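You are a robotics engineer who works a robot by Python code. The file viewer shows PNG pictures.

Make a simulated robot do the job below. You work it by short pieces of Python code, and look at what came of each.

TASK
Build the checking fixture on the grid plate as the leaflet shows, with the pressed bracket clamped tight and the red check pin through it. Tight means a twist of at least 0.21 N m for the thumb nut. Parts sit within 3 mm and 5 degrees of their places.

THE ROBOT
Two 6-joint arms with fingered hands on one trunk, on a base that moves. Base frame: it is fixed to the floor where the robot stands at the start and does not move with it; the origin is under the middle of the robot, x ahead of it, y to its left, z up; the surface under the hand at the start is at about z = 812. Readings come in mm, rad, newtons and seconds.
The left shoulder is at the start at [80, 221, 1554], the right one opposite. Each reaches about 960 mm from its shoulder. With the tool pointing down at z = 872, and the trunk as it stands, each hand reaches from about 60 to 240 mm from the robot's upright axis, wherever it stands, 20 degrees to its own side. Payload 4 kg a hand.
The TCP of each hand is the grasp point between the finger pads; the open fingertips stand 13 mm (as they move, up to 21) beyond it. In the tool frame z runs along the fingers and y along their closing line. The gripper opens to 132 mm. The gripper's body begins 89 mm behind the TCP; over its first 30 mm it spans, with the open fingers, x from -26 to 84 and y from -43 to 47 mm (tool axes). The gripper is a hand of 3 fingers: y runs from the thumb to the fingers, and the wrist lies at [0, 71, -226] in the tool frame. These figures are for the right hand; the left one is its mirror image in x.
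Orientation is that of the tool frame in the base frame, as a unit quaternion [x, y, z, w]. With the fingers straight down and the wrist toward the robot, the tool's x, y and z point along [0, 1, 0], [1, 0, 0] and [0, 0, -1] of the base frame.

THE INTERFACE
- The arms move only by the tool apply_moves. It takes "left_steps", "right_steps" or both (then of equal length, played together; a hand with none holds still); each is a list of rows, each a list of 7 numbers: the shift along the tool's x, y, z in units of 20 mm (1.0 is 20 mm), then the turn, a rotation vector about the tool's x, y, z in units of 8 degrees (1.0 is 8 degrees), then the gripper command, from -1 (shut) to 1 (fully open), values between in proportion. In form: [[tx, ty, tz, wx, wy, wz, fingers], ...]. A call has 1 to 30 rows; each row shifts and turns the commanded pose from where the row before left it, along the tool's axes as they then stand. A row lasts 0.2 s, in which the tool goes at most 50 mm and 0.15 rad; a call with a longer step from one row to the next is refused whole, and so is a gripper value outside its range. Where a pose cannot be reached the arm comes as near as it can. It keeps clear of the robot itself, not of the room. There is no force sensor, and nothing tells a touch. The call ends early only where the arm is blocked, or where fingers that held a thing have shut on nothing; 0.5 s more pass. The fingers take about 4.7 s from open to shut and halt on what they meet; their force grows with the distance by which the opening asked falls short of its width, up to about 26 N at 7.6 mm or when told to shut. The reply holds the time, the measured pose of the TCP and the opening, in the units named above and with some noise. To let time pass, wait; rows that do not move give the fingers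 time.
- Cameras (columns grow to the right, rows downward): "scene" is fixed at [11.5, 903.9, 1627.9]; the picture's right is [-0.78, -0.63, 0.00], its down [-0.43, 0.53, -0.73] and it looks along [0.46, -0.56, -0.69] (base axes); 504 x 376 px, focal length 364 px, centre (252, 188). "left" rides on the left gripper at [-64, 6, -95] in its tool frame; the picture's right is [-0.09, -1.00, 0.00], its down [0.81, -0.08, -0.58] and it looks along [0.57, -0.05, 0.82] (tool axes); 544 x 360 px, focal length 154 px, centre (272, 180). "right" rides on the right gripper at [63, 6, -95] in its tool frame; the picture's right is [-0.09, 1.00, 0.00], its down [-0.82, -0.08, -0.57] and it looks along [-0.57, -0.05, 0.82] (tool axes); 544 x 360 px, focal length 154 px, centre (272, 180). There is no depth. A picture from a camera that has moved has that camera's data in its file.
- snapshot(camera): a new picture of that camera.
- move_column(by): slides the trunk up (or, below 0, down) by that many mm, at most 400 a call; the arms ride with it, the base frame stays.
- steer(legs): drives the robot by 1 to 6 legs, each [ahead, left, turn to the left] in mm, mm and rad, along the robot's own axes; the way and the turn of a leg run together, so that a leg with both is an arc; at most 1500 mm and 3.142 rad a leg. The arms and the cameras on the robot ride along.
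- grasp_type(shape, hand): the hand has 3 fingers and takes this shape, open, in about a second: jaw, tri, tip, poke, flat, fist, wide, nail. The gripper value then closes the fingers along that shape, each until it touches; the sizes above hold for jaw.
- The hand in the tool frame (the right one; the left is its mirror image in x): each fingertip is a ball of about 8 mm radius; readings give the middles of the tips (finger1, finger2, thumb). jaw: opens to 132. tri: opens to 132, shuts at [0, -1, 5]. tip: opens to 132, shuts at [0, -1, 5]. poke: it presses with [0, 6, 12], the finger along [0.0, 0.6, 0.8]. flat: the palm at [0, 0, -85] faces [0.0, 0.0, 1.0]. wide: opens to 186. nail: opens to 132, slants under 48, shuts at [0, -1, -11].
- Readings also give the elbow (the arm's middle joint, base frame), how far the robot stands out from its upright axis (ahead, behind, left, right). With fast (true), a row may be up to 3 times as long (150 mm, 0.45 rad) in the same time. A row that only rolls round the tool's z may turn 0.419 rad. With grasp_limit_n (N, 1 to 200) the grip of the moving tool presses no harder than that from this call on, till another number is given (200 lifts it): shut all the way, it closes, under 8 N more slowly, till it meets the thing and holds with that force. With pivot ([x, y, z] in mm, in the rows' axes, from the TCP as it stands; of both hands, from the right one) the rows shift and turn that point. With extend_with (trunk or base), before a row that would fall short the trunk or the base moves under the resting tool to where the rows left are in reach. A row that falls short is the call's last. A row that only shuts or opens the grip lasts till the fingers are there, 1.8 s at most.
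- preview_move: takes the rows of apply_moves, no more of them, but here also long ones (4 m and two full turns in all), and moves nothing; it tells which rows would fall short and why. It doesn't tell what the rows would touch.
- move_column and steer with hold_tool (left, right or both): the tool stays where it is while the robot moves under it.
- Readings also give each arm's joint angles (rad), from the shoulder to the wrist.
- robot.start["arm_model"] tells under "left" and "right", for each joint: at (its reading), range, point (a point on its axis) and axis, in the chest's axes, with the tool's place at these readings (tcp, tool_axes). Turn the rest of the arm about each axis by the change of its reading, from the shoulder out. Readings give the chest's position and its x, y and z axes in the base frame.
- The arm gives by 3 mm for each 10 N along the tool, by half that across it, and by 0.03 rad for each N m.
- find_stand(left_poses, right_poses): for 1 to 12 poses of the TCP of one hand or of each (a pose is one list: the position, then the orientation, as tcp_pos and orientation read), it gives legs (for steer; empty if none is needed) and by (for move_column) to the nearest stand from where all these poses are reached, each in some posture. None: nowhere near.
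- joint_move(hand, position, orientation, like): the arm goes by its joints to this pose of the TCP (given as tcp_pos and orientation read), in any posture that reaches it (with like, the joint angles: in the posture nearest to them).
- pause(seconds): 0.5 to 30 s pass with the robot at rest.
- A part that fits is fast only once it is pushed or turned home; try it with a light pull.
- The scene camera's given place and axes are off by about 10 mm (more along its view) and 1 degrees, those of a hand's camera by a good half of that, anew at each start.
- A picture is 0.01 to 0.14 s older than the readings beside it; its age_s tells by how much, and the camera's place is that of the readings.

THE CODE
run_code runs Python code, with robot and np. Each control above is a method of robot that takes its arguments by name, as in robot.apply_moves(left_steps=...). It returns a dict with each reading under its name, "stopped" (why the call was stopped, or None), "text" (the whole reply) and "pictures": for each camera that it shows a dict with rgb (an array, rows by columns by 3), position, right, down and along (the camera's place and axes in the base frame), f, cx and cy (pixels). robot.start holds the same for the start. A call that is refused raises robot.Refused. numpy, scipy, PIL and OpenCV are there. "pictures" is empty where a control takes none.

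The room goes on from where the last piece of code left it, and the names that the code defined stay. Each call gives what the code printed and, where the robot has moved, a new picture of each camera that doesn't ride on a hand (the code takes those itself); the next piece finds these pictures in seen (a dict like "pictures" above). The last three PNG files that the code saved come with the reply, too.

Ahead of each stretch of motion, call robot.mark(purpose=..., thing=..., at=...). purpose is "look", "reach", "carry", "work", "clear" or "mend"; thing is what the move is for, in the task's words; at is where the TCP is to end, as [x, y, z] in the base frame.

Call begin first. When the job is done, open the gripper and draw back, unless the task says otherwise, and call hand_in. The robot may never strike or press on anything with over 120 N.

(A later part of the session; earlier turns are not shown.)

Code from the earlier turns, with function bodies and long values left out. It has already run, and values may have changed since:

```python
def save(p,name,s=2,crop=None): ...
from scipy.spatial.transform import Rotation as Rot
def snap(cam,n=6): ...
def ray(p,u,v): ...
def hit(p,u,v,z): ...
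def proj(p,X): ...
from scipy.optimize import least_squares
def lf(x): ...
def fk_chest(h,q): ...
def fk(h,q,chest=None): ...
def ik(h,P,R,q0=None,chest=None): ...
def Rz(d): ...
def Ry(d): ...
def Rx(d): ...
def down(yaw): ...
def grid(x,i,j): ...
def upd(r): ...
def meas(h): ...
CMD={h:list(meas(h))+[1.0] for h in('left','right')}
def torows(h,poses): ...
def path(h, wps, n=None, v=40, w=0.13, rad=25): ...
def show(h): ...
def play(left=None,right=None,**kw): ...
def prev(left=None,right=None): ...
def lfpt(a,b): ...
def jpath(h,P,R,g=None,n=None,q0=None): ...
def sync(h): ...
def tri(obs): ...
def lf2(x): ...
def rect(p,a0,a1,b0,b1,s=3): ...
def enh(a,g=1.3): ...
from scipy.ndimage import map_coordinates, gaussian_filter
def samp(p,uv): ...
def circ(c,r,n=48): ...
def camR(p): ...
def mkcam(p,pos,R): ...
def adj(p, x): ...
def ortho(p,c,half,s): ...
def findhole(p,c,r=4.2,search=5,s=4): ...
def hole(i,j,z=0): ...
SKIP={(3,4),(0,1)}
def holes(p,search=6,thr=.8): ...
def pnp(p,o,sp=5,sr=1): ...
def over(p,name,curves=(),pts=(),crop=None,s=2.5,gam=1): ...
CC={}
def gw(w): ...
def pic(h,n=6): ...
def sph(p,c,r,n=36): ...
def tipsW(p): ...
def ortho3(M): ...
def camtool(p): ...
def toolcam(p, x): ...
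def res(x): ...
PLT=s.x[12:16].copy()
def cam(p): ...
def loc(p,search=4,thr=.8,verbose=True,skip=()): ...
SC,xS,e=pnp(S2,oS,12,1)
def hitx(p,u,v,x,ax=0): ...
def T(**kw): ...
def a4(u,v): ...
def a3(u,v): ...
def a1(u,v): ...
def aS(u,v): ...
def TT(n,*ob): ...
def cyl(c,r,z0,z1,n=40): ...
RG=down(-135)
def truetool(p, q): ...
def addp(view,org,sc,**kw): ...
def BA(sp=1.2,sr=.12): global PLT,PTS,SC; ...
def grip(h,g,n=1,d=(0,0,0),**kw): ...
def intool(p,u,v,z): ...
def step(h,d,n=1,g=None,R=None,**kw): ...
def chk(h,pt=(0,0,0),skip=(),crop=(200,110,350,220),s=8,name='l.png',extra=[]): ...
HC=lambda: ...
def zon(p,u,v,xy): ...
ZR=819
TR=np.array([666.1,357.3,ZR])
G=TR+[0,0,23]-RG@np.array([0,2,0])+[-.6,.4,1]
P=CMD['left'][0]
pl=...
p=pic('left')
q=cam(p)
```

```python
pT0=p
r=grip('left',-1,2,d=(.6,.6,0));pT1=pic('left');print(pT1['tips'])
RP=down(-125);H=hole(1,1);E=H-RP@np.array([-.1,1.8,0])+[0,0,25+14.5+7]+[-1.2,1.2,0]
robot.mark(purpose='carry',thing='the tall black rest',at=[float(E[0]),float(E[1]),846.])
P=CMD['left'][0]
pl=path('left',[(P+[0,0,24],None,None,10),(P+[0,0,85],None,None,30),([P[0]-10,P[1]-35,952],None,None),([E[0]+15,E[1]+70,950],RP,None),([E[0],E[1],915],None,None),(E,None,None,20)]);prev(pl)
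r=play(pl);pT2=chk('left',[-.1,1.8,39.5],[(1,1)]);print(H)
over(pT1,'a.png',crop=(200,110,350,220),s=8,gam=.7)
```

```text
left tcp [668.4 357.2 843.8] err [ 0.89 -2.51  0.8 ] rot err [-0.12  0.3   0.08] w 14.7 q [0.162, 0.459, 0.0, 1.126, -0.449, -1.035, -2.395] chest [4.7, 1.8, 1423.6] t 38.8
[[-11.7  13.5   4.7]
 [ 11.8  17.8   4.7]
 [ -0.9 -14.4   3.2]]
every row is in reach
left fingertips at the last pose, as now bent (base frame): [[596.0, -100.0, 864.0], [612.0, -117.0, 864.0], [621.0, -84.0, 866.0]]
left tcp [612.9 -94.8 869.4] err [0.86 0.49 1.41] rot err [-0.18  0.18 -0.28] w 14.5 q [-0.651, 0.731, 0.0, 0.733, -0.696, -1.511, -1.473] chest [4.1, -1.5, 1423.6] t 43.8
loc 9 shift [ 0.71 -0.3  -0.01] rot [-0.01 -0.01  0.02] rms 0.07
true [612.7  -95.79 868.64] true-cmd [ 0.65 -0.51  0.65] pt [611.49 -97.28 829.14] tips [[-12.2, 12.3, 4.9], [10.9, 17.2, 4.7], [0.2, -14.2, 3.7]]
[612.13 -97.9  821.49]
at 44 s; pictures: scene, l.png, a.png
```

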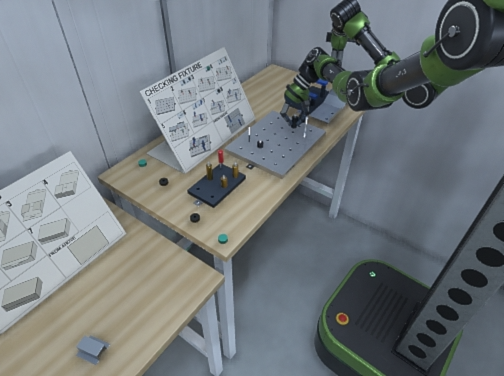

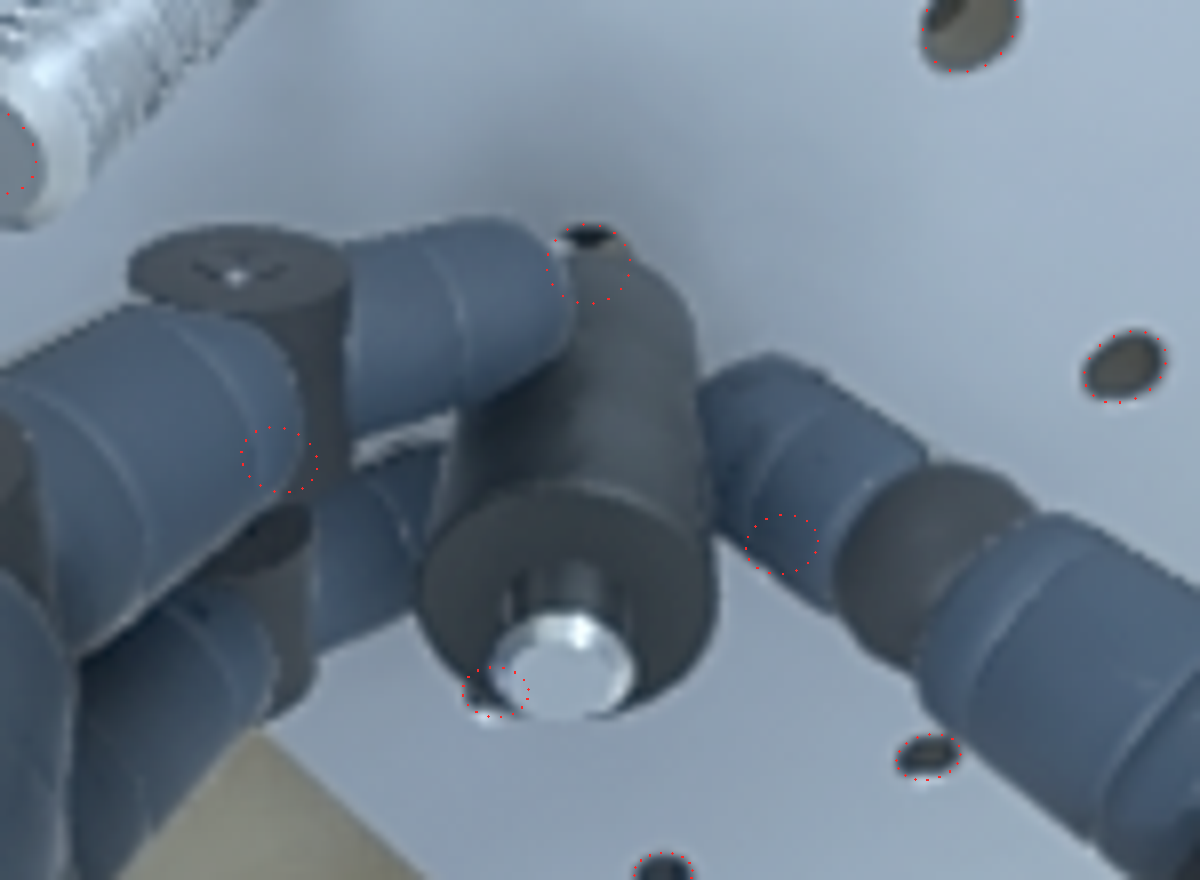

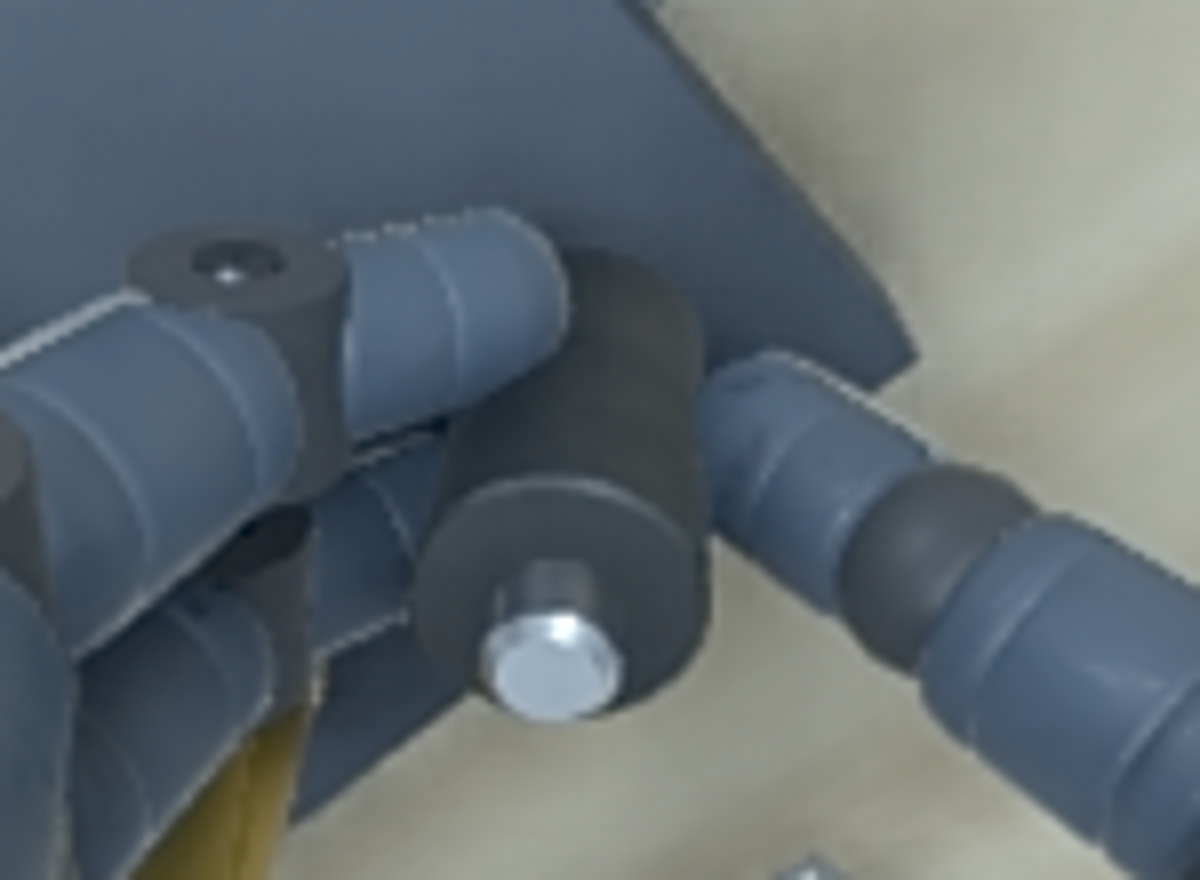

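```python
def axes(x):
    a=np.array([np.tan(np.radians(x[3])),np.tan(np.radians(x[4])),1.]);a/=np.linalg.norm(a);return np.array(x[:3]),a
def ringpts(q,x,h,r,ang):
    b,a=axes(x);c=b+a*h;e1=q['position']-c;e1-=a*(e1@a);e1/=np.linalg.norm(e1);e2=np.cross(a,e1)
    if e2@q['right']<0: e2=-e2
    t=np.radians(np.array(ang,float));return c+r*(np.outer(np.cos(t),e1)+np.outer(np.sin(t),e2))
def sidepts(q,x,r,hs,sg):
    b,a=axes(x);e1=q['position']-b;e1-=a*(e1@a);th=np.degrees(np.arccos(r/np.linalg.norm(e1)))
    return np.array([ringpts(q,x,h,r,[sg*th])[0] for h in hs])
def modelpts(q,x,spec,eps=0):
    out=[]
    for s in spec:
        dr=x[5] if len(x)>5 else 0
        if s[0]=='ring': out.append(ringpts(q,x,s[1],s[2]+dr,np.linspace(s[3],s[4],max(3,int((s[4]-s[3])*s[2]/90)))+eps*5))
        else: out.append(sidepts(q,x,s[1]+dr,np.linspace(s[2],s[3],max(3,int((s[3]-s[2])/2)))+eps,s[4]))
    return np.vstack(out)
def edgeoff(q,U,N,w):
    t=np.arange(-w-1,w+1.01,.25);pr=samp(q,U[:,None]+t[None,:,None]*N[:,None]);pr=np.sqrt(pr+5)*16
    g=np.linalg.norm(pr[:,4:]-pr[:,:-4],axis=2);tt=t[2:-2];g=gaussian_filter(g,(0,1.2));gw_=g*np.exp(-tt**2/(2*(w*1.0)**2))
    k=np.clip(gw_.argmax(1),1,len(tt)-2);i=np.arange(len(k))
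    for _ in range(3): k=np.clip(k+(g[i,k+1]>g[i,k])*1-(g[i,k-1]>g[i,k])*1,1,len(tt)-2)
    den=g[i,k-1]-2*g[i,k]+g[i,k+1];d=np.clip((g[i,k-1]-g[i,k+1])/(2*np.minimum(den,-1e-6)),-1,1)
    return tt[k]+d*.25,g[i,k]
def fitcyl(q,x0,spec,sig=(5,5,1,5,5,.3),ws=(3,2,1.5,1),start=None):
    x0=np.r_[x0,np.zeros(6-len(x0))];x=x0.copy() if start is None else np.r_[start,np.zeros(6-len(start))]
    for w in ws:
        U=proj(q,modelpts(q,x,spec));Tn=proj(q,modelpts(q,x,spec,.2))-U;Tn/=np.linalg.norm(Tn,axis=1)[:,None];N=Tn[:,::-1]*[1,-1]
        d,g=edgeoff(q,U,N,w);E=U+d[:,None]*N;W=np.clip(g/15,0,1)
        s=least_squares(lambda x:np.r_[W*((proj(q,modelpts(q,x,spec))-E)*N).sum(1)/.3,(x-x0)/np.array(sig)*2],x,loss='cauchy');x=s.x
    return x,E[W>.3]
def drawfit(q,x,spec,E,name='a.png',crop=(220,120,330,215),s=10,extra=[]):
    over(q,name,[modelpts(q,x,spec)]+extra,E,crop=crop,s=s,gam=.7)
spT=[('ring',45,11.7,-140,140),('ring',0,11.7,15,80),('side',11.7,2,43,1),('side',11.7,30,43,-1),('ring',53.5,4.8,-180,180)]
q=pT2['loc'];P,R=pT2['true'];b=P+R@np.array([0,3,24.5])
for sz in(.5,3):
    x,E=fitcyl(q,b,spT,sig=(5,5,sz,5,5,.3));bb,a=axes(x);print(x,'tool',R.T@(bb-P),'peg',bb-14.5*a,H)
drawfit(q,x,spT,E)
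S=snap('scene',10);SCn=mkcam(S,SC['position'],camR(SC));over(SCn,'b.png',[circ(bb-14.5*a,5,12),circ(H,5,12)],crop=(270,100,320,145),s=20)
```

```text
[612.72 -99.   844.04  -1.75  -1.5    0.22] tool [ 1.88  2.54 24.61] peg [613.16 -98.62 829.55] [612.13 -97.9  821.49]
[613.84 -99.74 841.18  -0.59  -2.08   0.61] tool [ 3.22  2.49 27.46] peg [613.98 -99.21 826.69] [612.13 -97.9  821.49]
at 44 s; pictures: a.png, b.png
```

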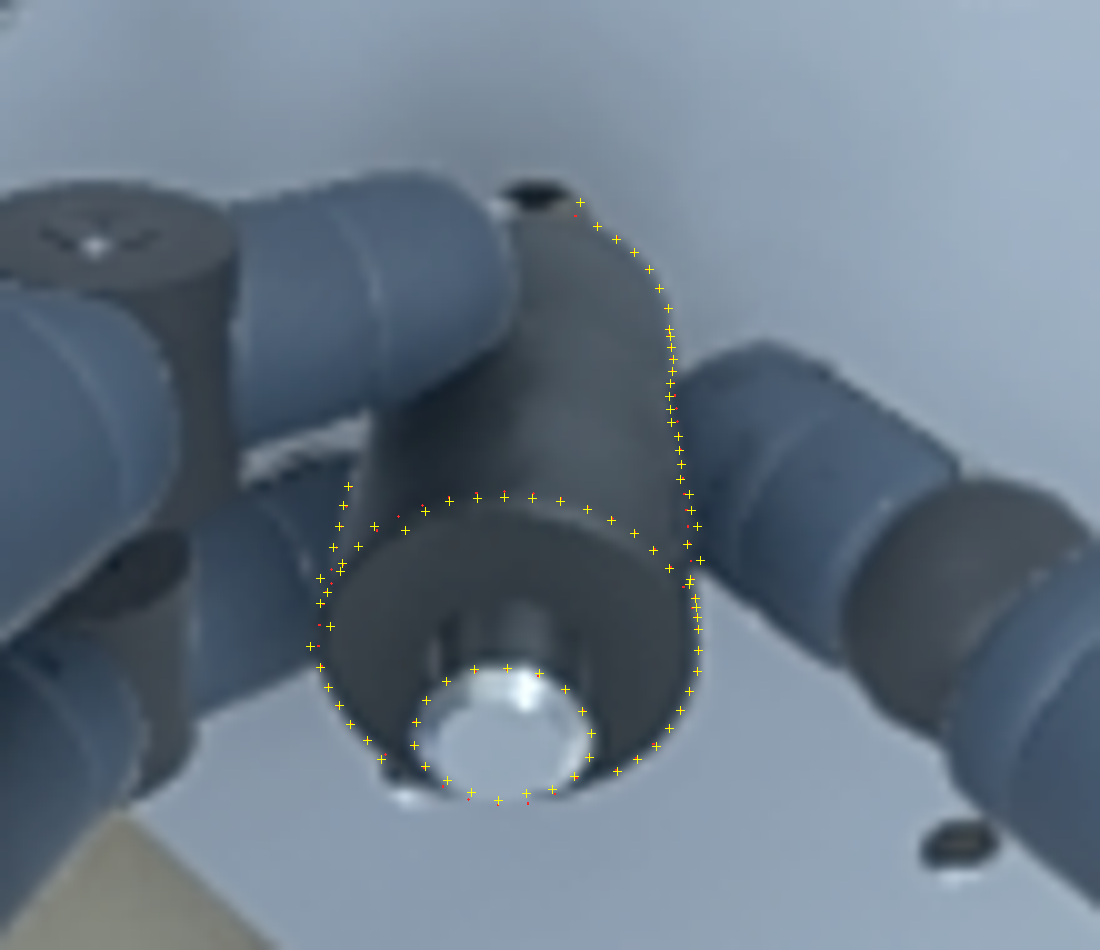

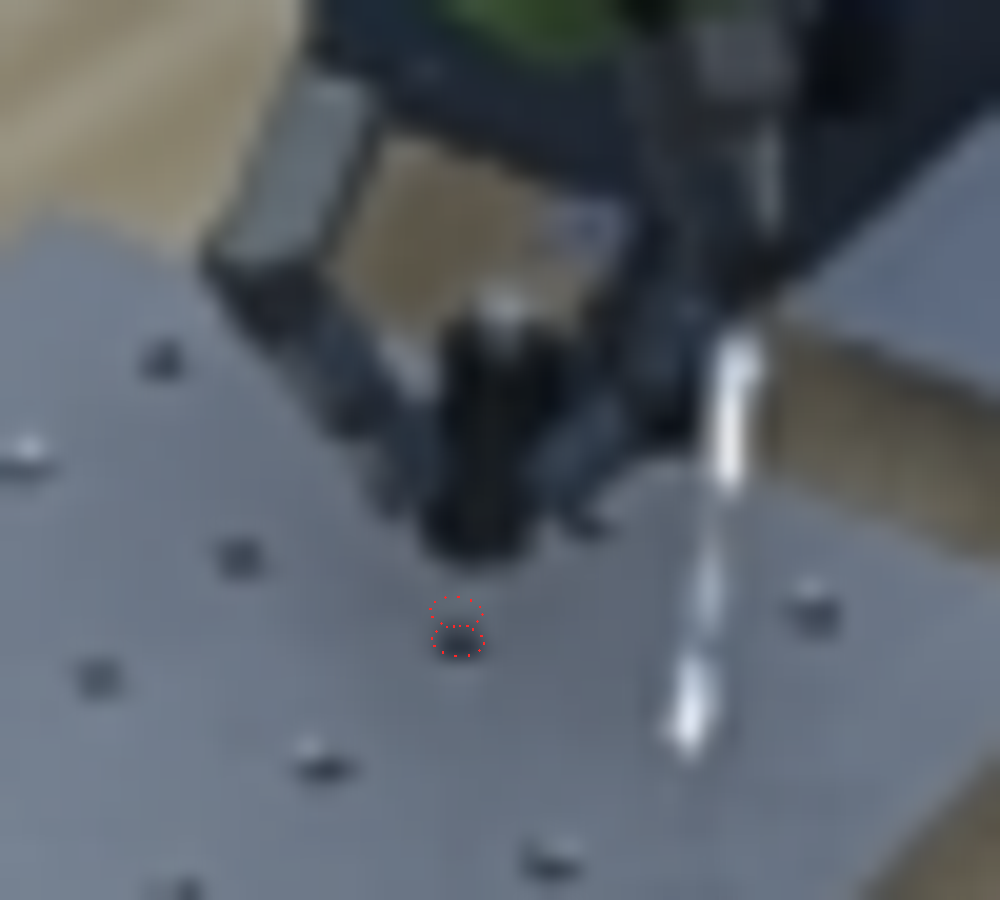

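```python
def align(h,p,tip,a,target,n=2,frac=1.):
    # turn the hand so that axis a is upright and bring the point tip to target
    ax=np.cross(a,[0,0,1.]);dR=Rot.from_rotvec(ax*frac).as_matrix();P,R=p['true']
    Pn=np.array(target)-dR@(tip-P);return step(h,Pn-P,n,R=dR@CMD[h][1])
def held(p,prevp,x,spec,**kw):
    # carry a fitted pose over to a new picture and refit
    P0,R0_=prevp['true'];P,R=p['true'];b,a=axes(x);b=P+R@R0_.T@(b-P0);a=R@R0_.T@a
    return fitcyl(p['loc'],np.r_[b,np.degrees(a[:2]/a[2])],spec,**kw)
x,E=fitcyl(q,b,spT,sig=(5,5,.5,5,5,.3));bb,a=axes(x)
r=align('left',pT2,bb-14.5*a,a,H+[0,0,-1],3)
p=chk('left',skip=[(1,1)]);x,E=held(p,pT2,x,spT,sig=(5,5,.5,5,5,.3));bb,a=axes(x);print(x,'peg-hole',bb-14.5*a-H);pT3=p
```

```text
left tcp [612.7 -94.  860.1] err [ 0.5  -0.46  1.26] rot err [-0.15 -0.15  0.09] w 14.5 q [-0.635, 0.742, 0.0, 0.695, -0.661, -1.48, -1.471] chest [4.0, -1.3, 1423.6] t 44.9
loc 10 shift [ 0.44  1.09 -0.74] rot [0.01 0.01 0.01] rms 0.072
true [612.48 -93.83 859.28] true-cmd [ 0.27 -0.29  0.44] pt [612.48 -93.83 859.28] tips [[-12.2, 12.3, 4.9], [10.9, 17.2, 4.7], [0.2, -14.2, 3.7]]
[611.93 -97.65 834.76  -0.3    0.11   0.21] peg-hole [-0.12  0.22 -1.23]
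at 45 s; pictures: scene, l.png
```

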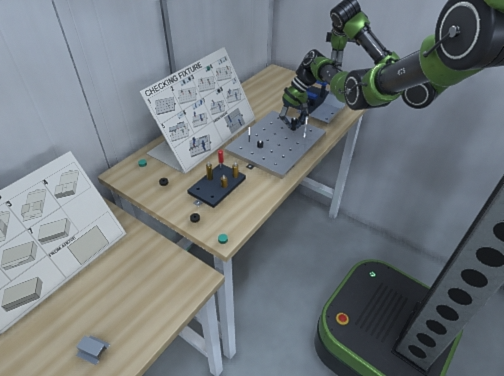

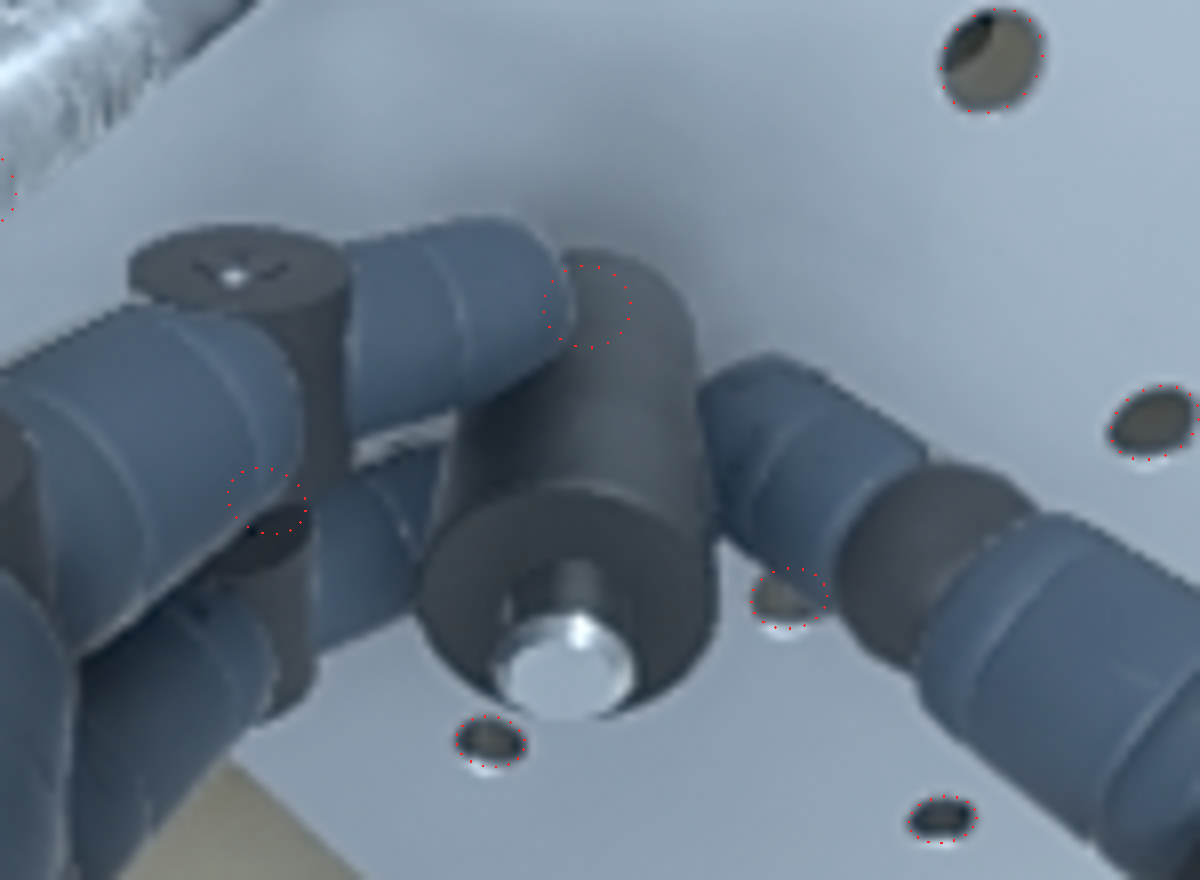

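```python
robot.mark(purpose='work',thing='press the tall black rest home',at=[612.,-94.,846.])
r=step('left',[0,0,-13.3-10],7);p=chk('left',skip=[(1,1)]);x,E=held(p,pT3,x,spT,sig=(5,5,1.5,5,5,.3));bb,a=axes(x);print(x,'base-hole',bb-H);pT4=p
```

```text
left tcp [614.1 -95.  843.4] err [ 1.9  -1.46  7.86] rot err [-0.33 -0.33 -0.01] w 14.7 q [-0.635, 0.787, 0.0, 0.557, -0.67, -1.407, -1.412] chest [2.3, 0.2, 1424.1] t 46.5
loc 10 shift [-0.9  -0.39 -0.06] rot [ 0.05  0.02 -0.04] rms 0.13
true [612.95 -94.67 843.62] true-cmd [ 0.75 -1.13  8.08] pt [612.95 -94.67 843.62] tips [[-12.2, 12.3, 4.9], [10.9, 17.2, 4.7], [0.2, -14.2, 3.7]]
[613.54 -98.82 818.69  -0.93   0.67   0.37] base-hole [ 1.41 -0.92 -2.79]
at 47 s; pictures: scene, l.png
```

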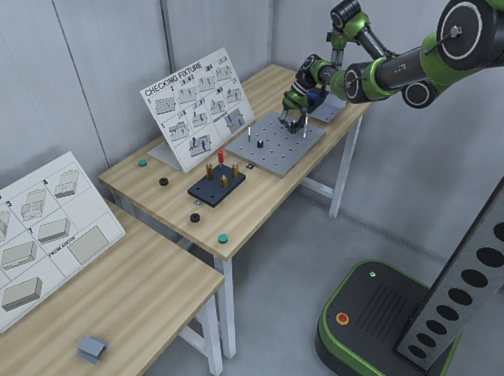

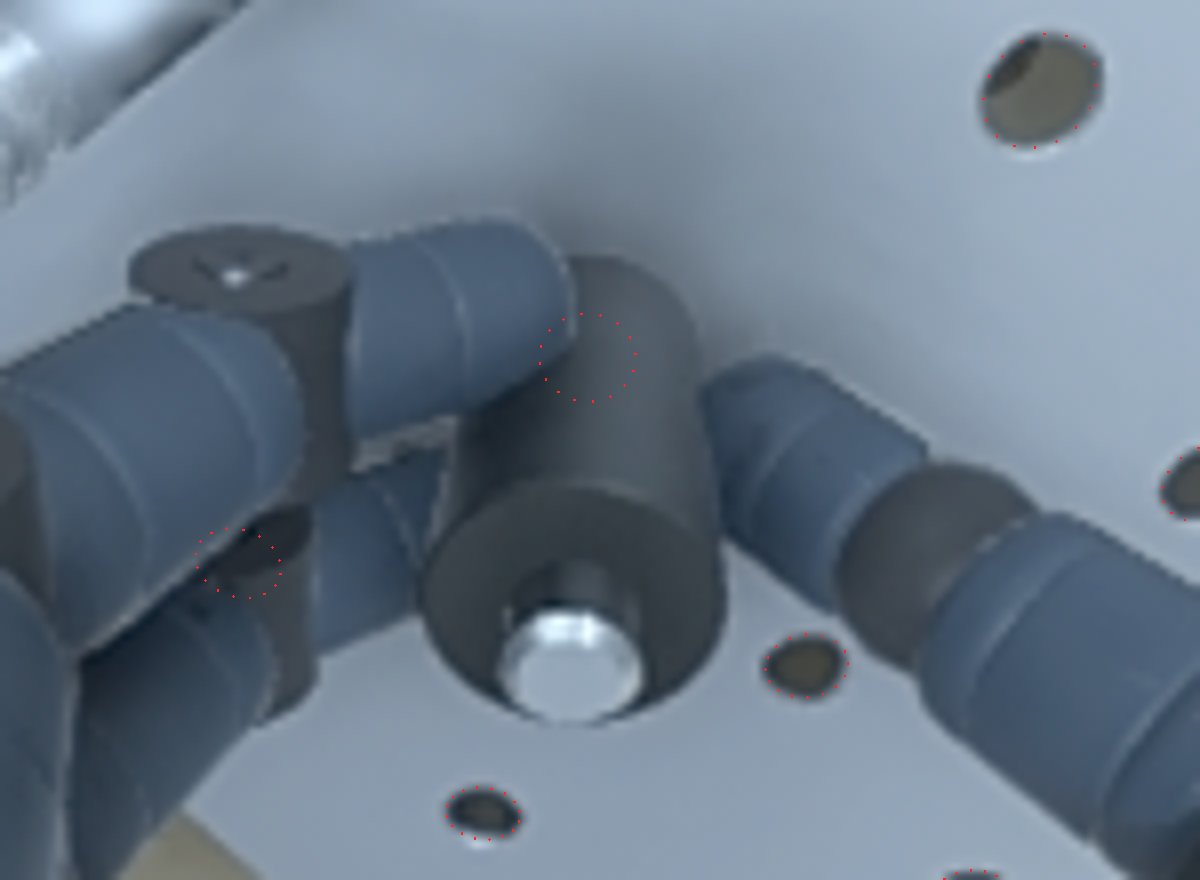

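```python
r=step('left',[0,0,12.3],3);p=chk('left',skip=[(1,1)],extra=cyl(H,12,PLT[2],PLT[2]+45));x,E=held(p,pT4,x,spT,sig=(5,5,.5,5,5,.3));bb,a=axes(x);print(x,'base-hole',bb-H)
```

```text
left tcp [611.7 -93.7 849. ] err [-0.5  -0.16  1.16] rot err [-0.26 -0.11 -0.02] w 13.4 q [-0.634, 0.752, 0.0, 0.644, -0.663, -1.449, -1.449] chest [4.2, -1.7, 1424.4] t 47.6
loc 10 shift [ 0.52 -1.05 -0.9 ] rot [ 0.02 -0.02  0.01] rms 0.079
true [612.42 -93.53 849.55] true-cmd [0.21 0.02 1.71] pt [612.42 -93.53 849.55] tips [[-12.5, 13.9, 5.4], [10.9, 17.2, 4.7], [0.7, -15.2, 4.5]]
[612.97 -98.19 824.53  -1.57   3.05   0.28] base-hole [ 0.84 -0.29  3.04]
at 48 s; pictures: scene, l.png
```

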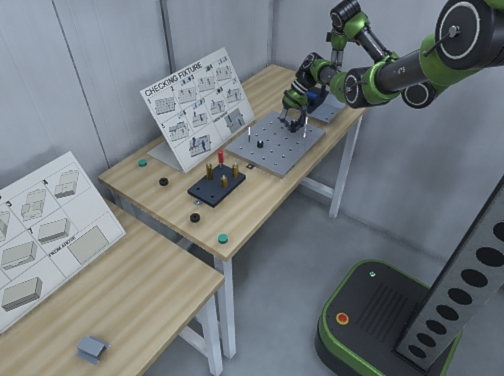

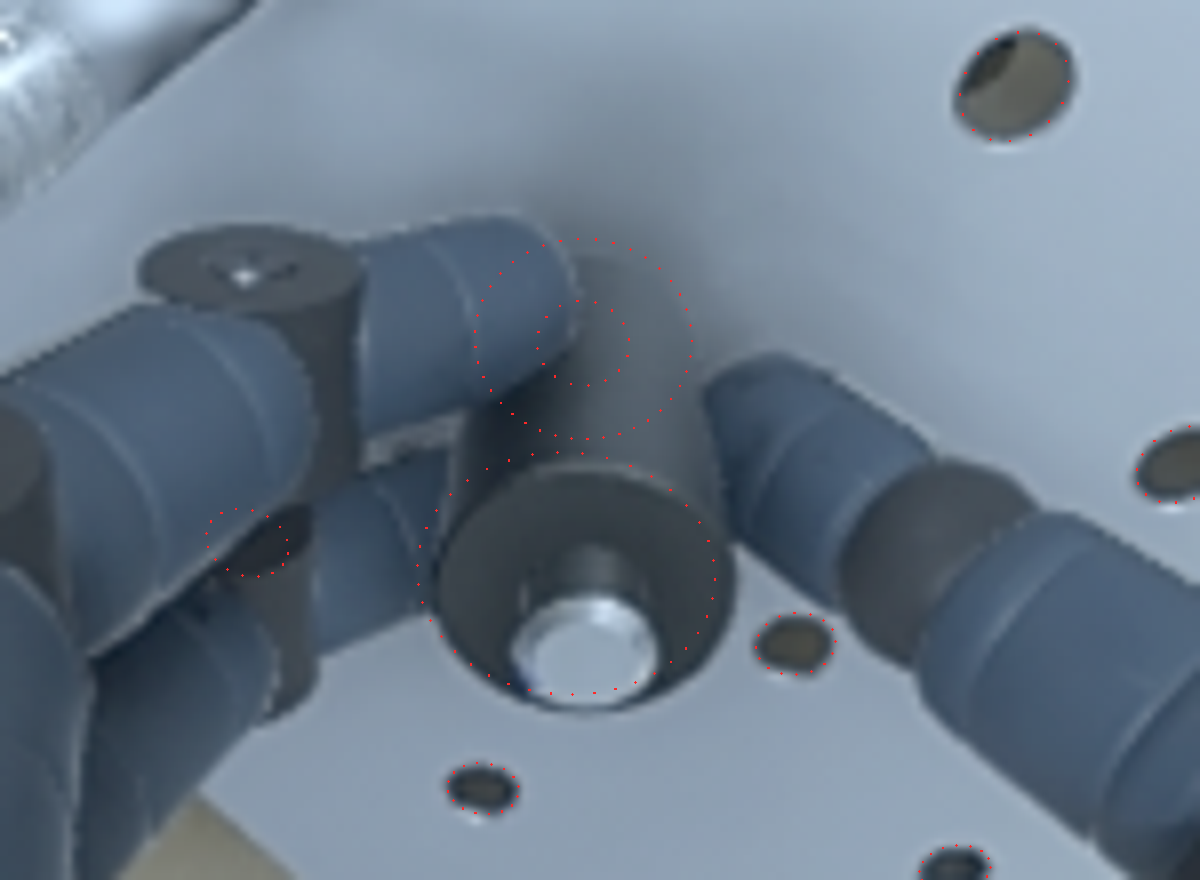

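```python
r=step('left',[0,0,-7],2)
robot.mark(purpose='clear',thing='the tall black rest',at=[612.,-94.,930.])
r=grip('left',gw(42),1,d=(0,0,3.5));SKIP.add((1,1))
C1=PTS['cap1'].copy();RC=down(-115);G=np.array([C1[0],C1[1],850])-RC@np.array([0,1.5,0])
robot.mark(purpose='reach',thing='the near green cap',at=[float(G[0]),float(G[1]),816.])
P=CMD['left'][0]
pl=path('left',[(P+[0,0,45],None,None,25),([P[0],P[1]+8,930],None,None),([P[0]-10,P[1]+60,945],None,None),([G[0]+30,G[1]-110,935],RC,None),([G[0],G[1],885],None,None),(G,None,None,25)]);prev(pl)
r=play(pl);p=pC1=pic('left');q=cam(p);print(camtool(p)[0],p['tips'])
ZT=802.7
over(q,'l.png',cyl(C1,14,ZT,ZT+12),crop=(200,90,350,200),s=8,gam=.8);over(q,'a.png',HC())
S3=snap('scene',10);save(S3,'b.png',9,(220,60,370,180))
```

```text
left tcp [614.  -95.2 844.6] err [ 1.8  -1.66  3.76] rot err [-0.26 -0.11 -0.02] w 13.4 q [-0.635, 0.766, 0.0, 0.602, -0.665, -1.428, -1.429] chest [4.0, -1.6, 1424.6] t 48.2
left tcp [613.1 -93.3 846.2] err [0.9  0.24 1.86] rot err [-0.26 -0.11 -0.02] w 34.8 q [-0.635, 0.764, 0.0, 0.611, -0.665, -1.433, -1.435] chest [4.1, -1.4, 1424.5] t 49.2
every row is in reach
left fingertips at the last pose, as now bent (base frame): [[449.0, 429.0, 845.0], [470.0, 417.0, 844.0], [484.0, 475.0, 845.0]]
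left tcp [472.3 449.7 848.8] err [-0.03 -0.73 -1.2 ] rot err [-0.27 -0.17  0.18] w 41.3 q [0.433, 0.042, 0.0, 1.71, -0.452, -1.218, -2.395] chest [2.9, 1.3, 1424.6] t 54.2
[473.16 451.35 848.39] [[-12.7  28.7   4.5]
 [ 11.2  28.6   5.9]
 [  0.  -30.    4.1]]
at 54 s; pictures: scene, l.png, a.png, b.png
```

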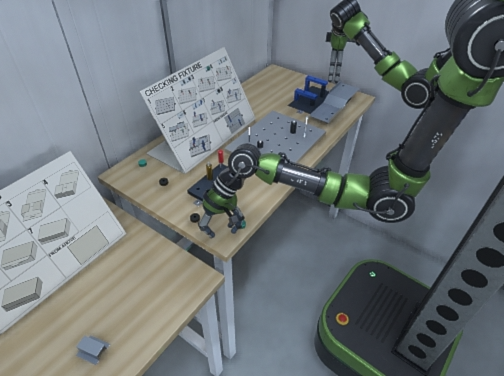

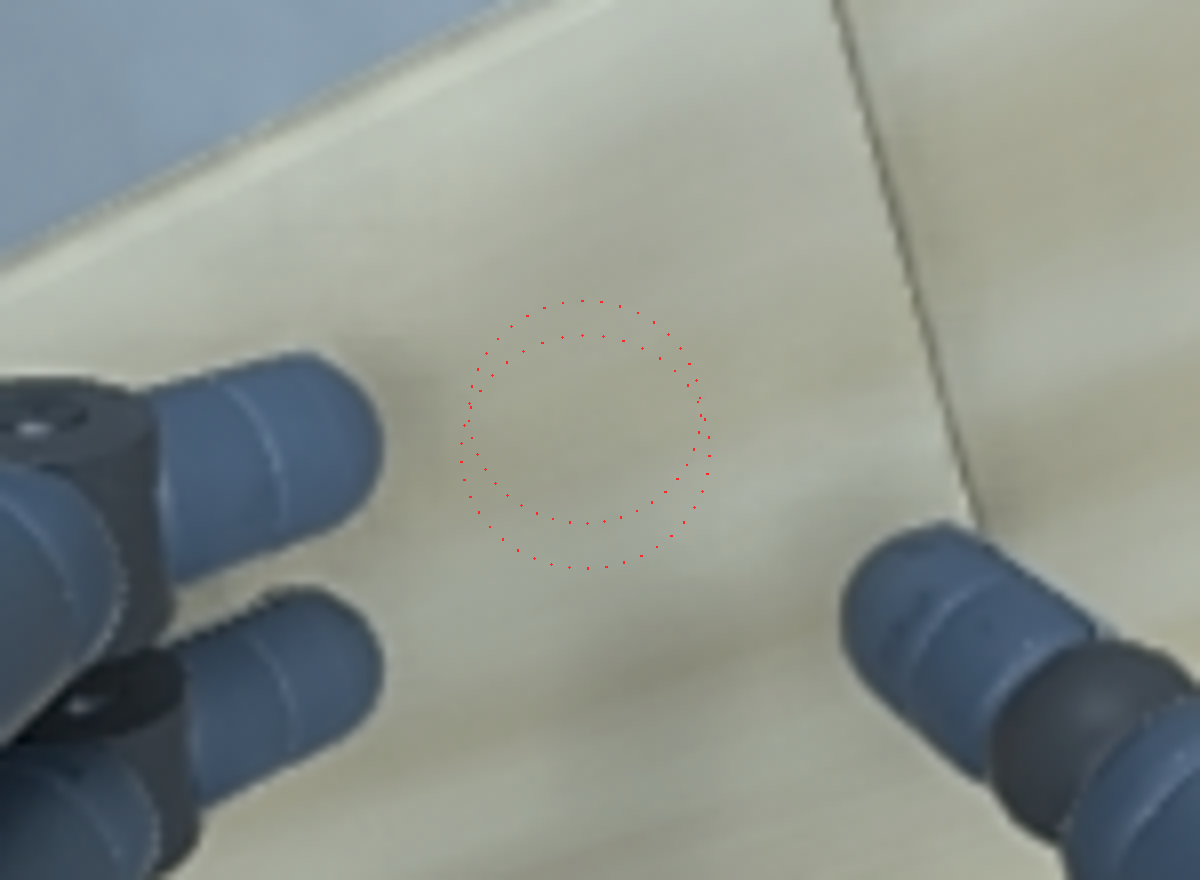

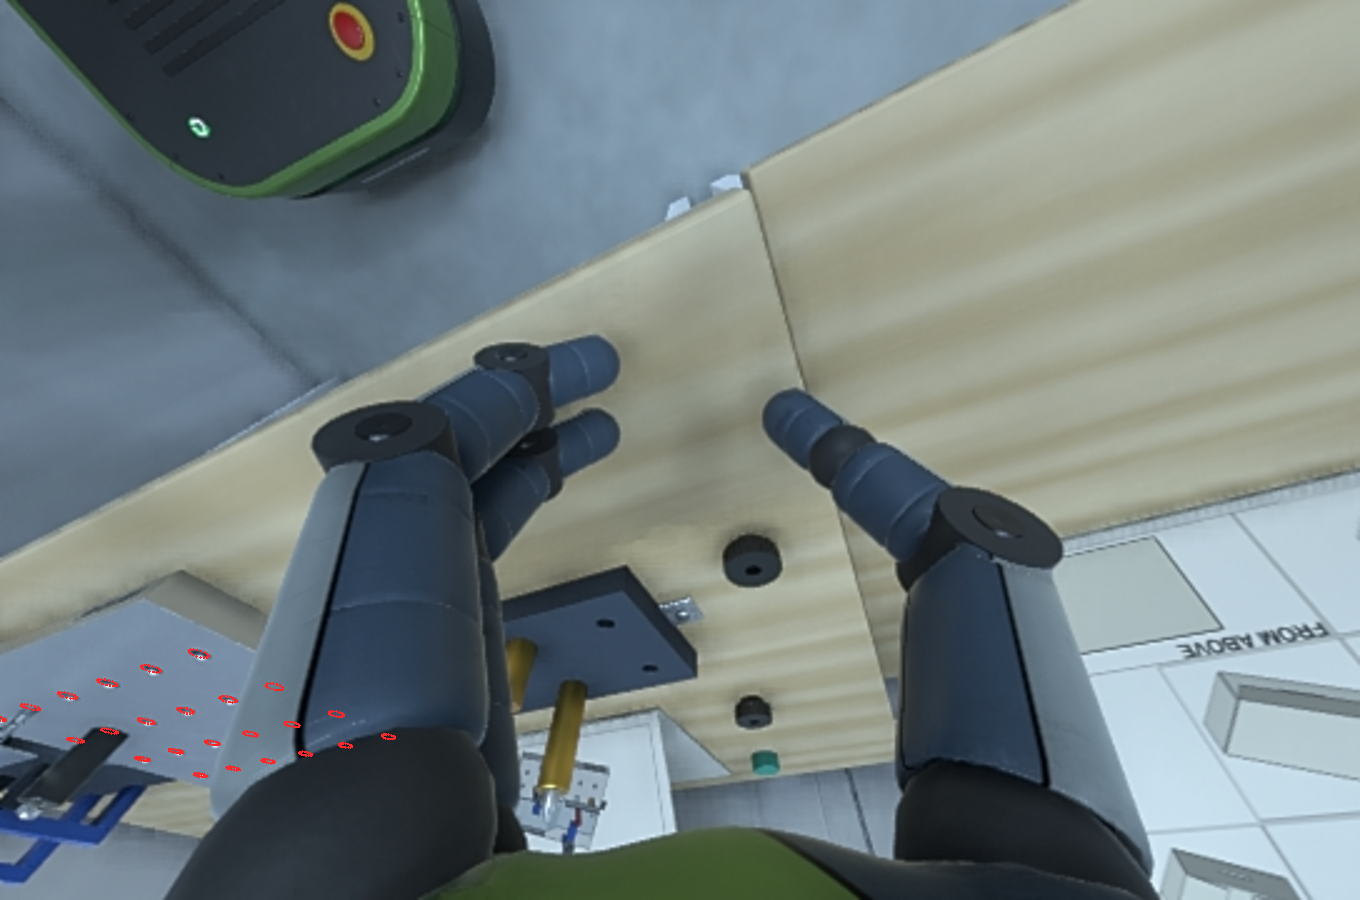

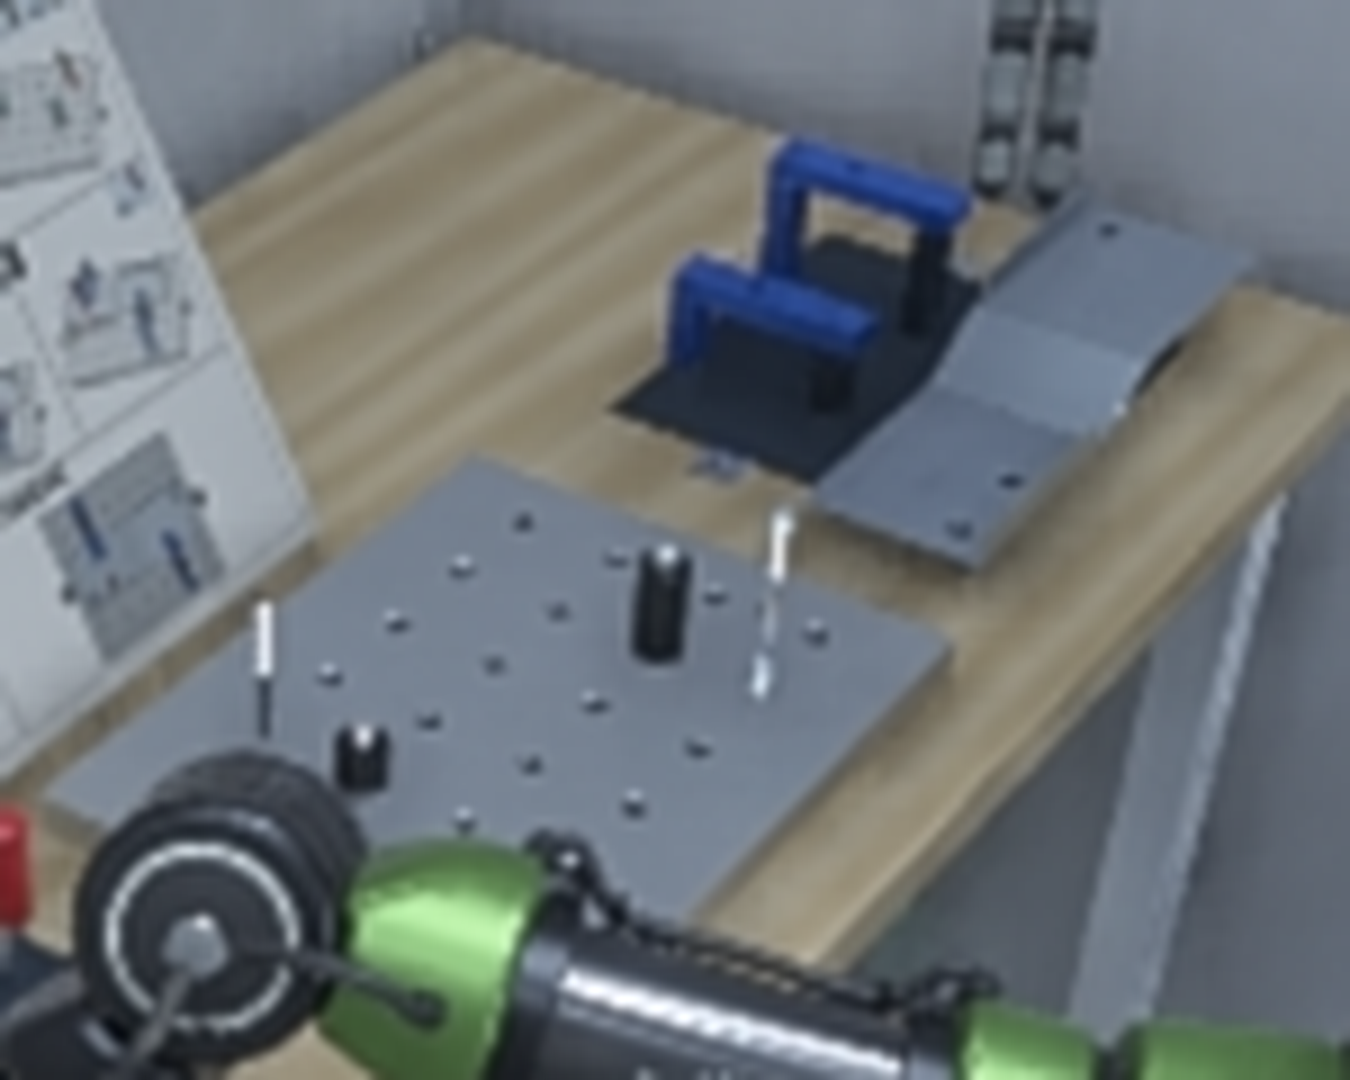

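```python
def scene(n=8):
    S=snap('scene',n);return mkcam(S,SC['position'],camR(SC))
S4=scene();save(S4,'a.png',14,(185,190,275,265))
p=pic('left');save(p,'b.png',2)
print(np.array([x[0] for x in pl]))
```

```text
[[612.2  -93.54 868.55]
 [612.2  -92.48 894.73]
 [611.7  -82.9  930.76]
 [604.66 -46.29 941.32]
 [595.69  -9.15 944.35]
 [585.7   28.27 943.35]
 [575.7   65.69 942.35]
 [565.71 103.12 941.35]
 [555.71 140.54 940.35]
 [545.72 177.96 939.34]
 [535.73 215.38 938.34]
 [525.73 252.81 937.34]
 [515.74 290.23 936.34]
 [505.74 327.65 935.34]
 [496.18 362.97 924.75]
 [486.85 397.21 909.19]
 [477.51 431.44 893.63]
 [472.33 450.43 874.22]
 [472.33 450.43 850.  ]]
at 54 s; pictures: a.png, b.png
```

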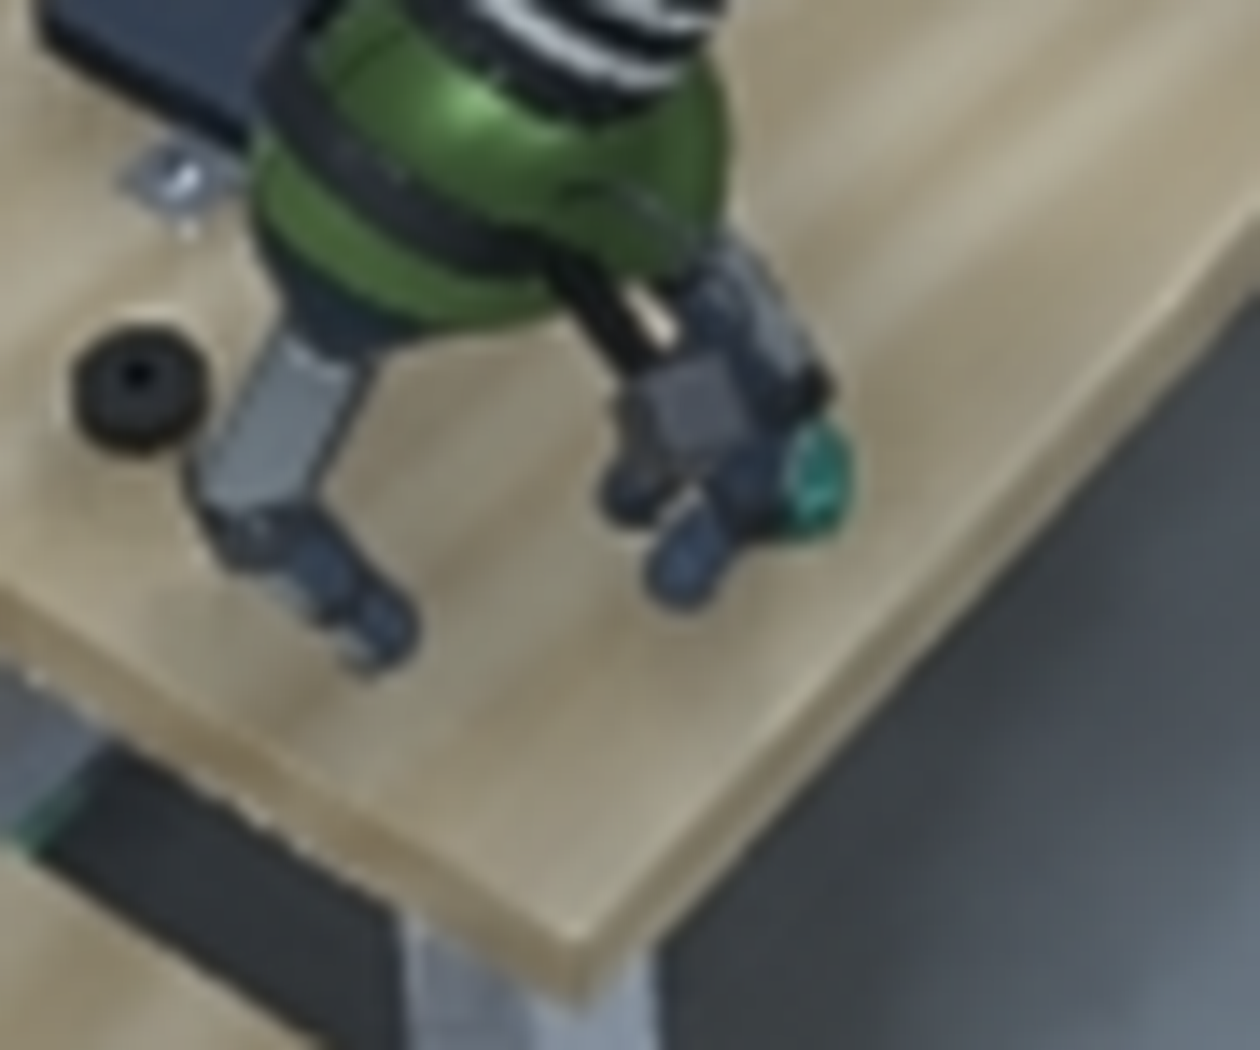

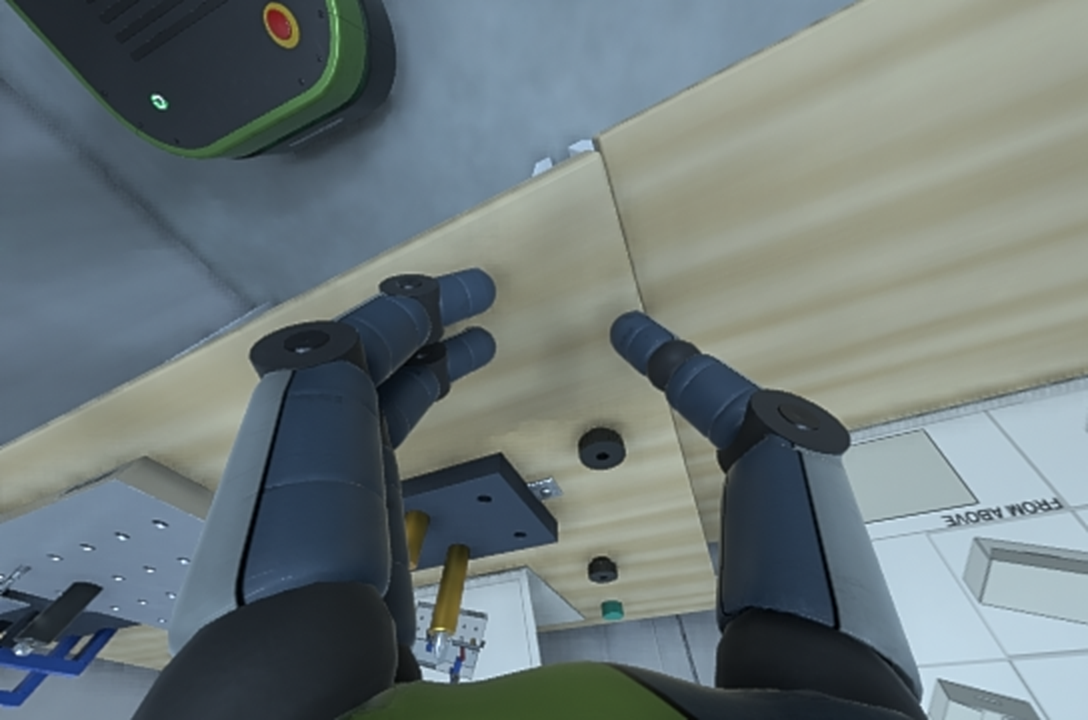

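```python
C1=hit(S4,185+788/14,190+470/14,814.5);print(C1)
G=np.array([C1[0],C1[1],842])-RC@np.array([0,1.5,0])
robot.mark(purpose='reach',thing='the near green cap',at=[float(G[0]),float(G[1]),816.])
pl=path('left',[(G,None,None,30)]);r=play(pl);p=pC2=pic('left');q=cam(p);print(camtool(p)[0],p['tips'])
over(q,'l.png',cyl(C1,14,ZT,ZT+12),crop=(200,90,350,200),s=8,gam=.8)
```

```text
[466.77 376.05 814.5 ]
left tcp [468.  375.4 841.9] err [ 0.59 -2.01 -0.1 ] rot err [-0.16 -0.2   0.18] w 41.3 q [0.255, -0.038, 0.0, 1.777, -0.538, -1.288, -2.225] chest [2.8, 1.0, 1424.6] t 55.4
[468.08 377.72 843.04] [[-12.7  28.7   4.5]
 [ 11.2  28.6   5.9]
 [  0.  -30.    4.1]]
at 55 s; pictures: scene, l.png
```

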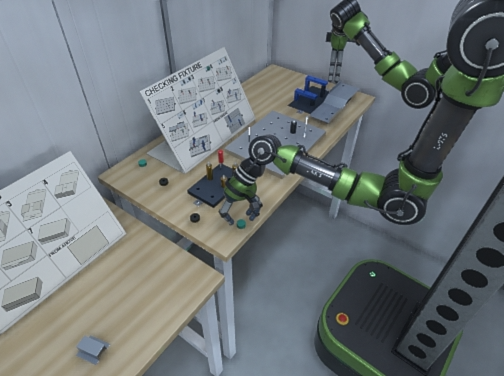

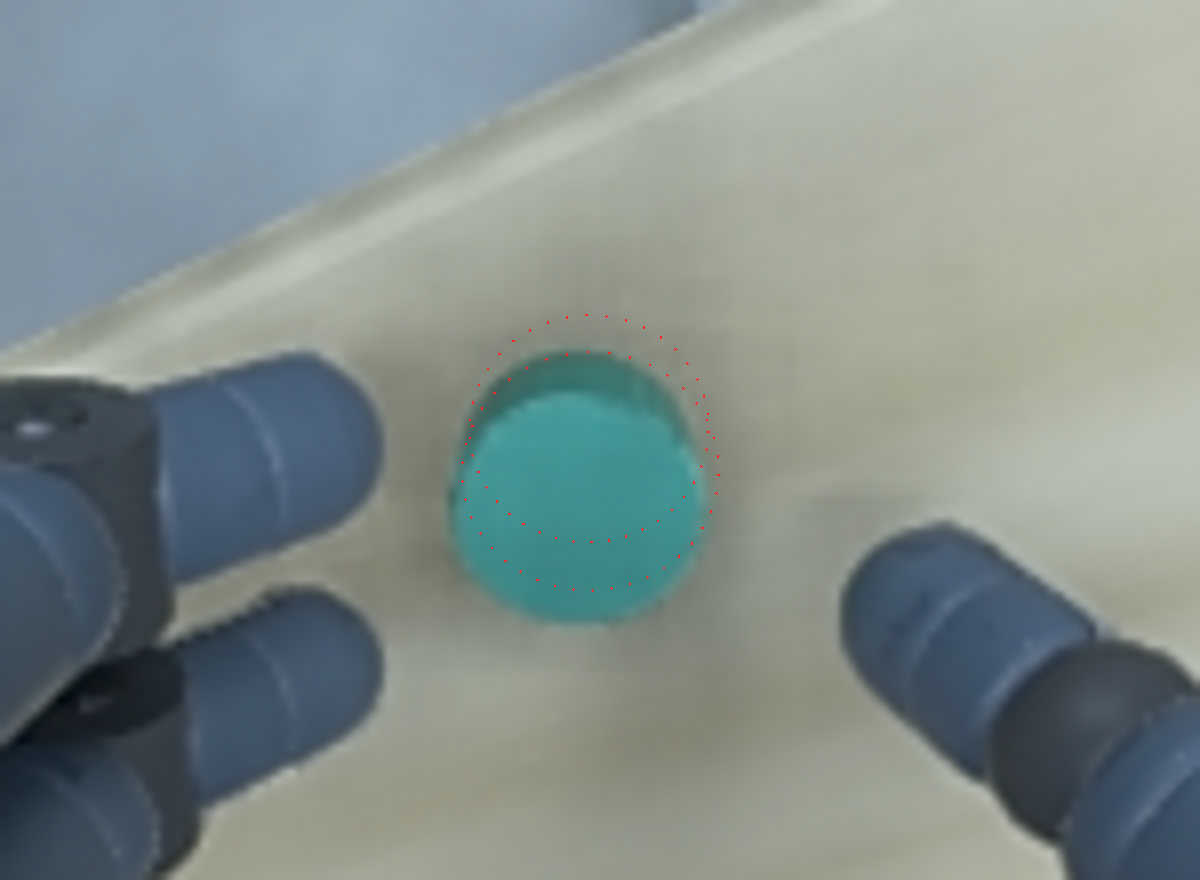

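```python
def est(p):
    # no grid in view: average the two independent pose readings
    Pc,Rc=camtool(p);P=(Pc+p['meas'][0])/2;q=cam(p);q=mkcam(q,q['position']+P-Pc,camR(q));p['true']=(P,Rc);p['loc']=q;return q
q=est(pC2);c=hit(q,200+579/8,90+507/8,ZT+12);print(c)
for hh in(10,11,12,13,14):
    spC=[('ring',hh,14,-180,180),('ring',0,14,-70,70)]
    x,E=fitcyl(q,[c[0],c[1],ZT],spC,sig=(5,5,.1,5,5,1));print(hh,x)
S4=scene();over(S4,'a.png',cyl(c,14,ZT,ZT+12,20),crop=(225,210,255,240),s=25)
print(pC2['true'][0],hit(q,*proj(q,PTS['tabB']),ZT))
over(q,'b.png',[np.array([PTS[k] for k in('tabA','tabB','rA','nut1','nut2','cap2','pc0','pc0b')])]+HC())
```

```text
[469.29 372.66 814.7 ]
10 [471.6  371.66 802.7  -17.32   4.85   0.91]
11 [470.11 372.   802.7    1.8   -0.5    0.24]
12 [470.01 372.17 802.7    0.05  -0.79   0.01]
13 [469.74 372.3  802.7   -0.73  -0.94  -0.19]
14 [469.54 372.32 802.7   -1.71  -0.32  -0.39]
[468.04 376.56 842.47] [623.33 400.81 802.7 ]
at 55 s; pictures: a.png, b.png
```

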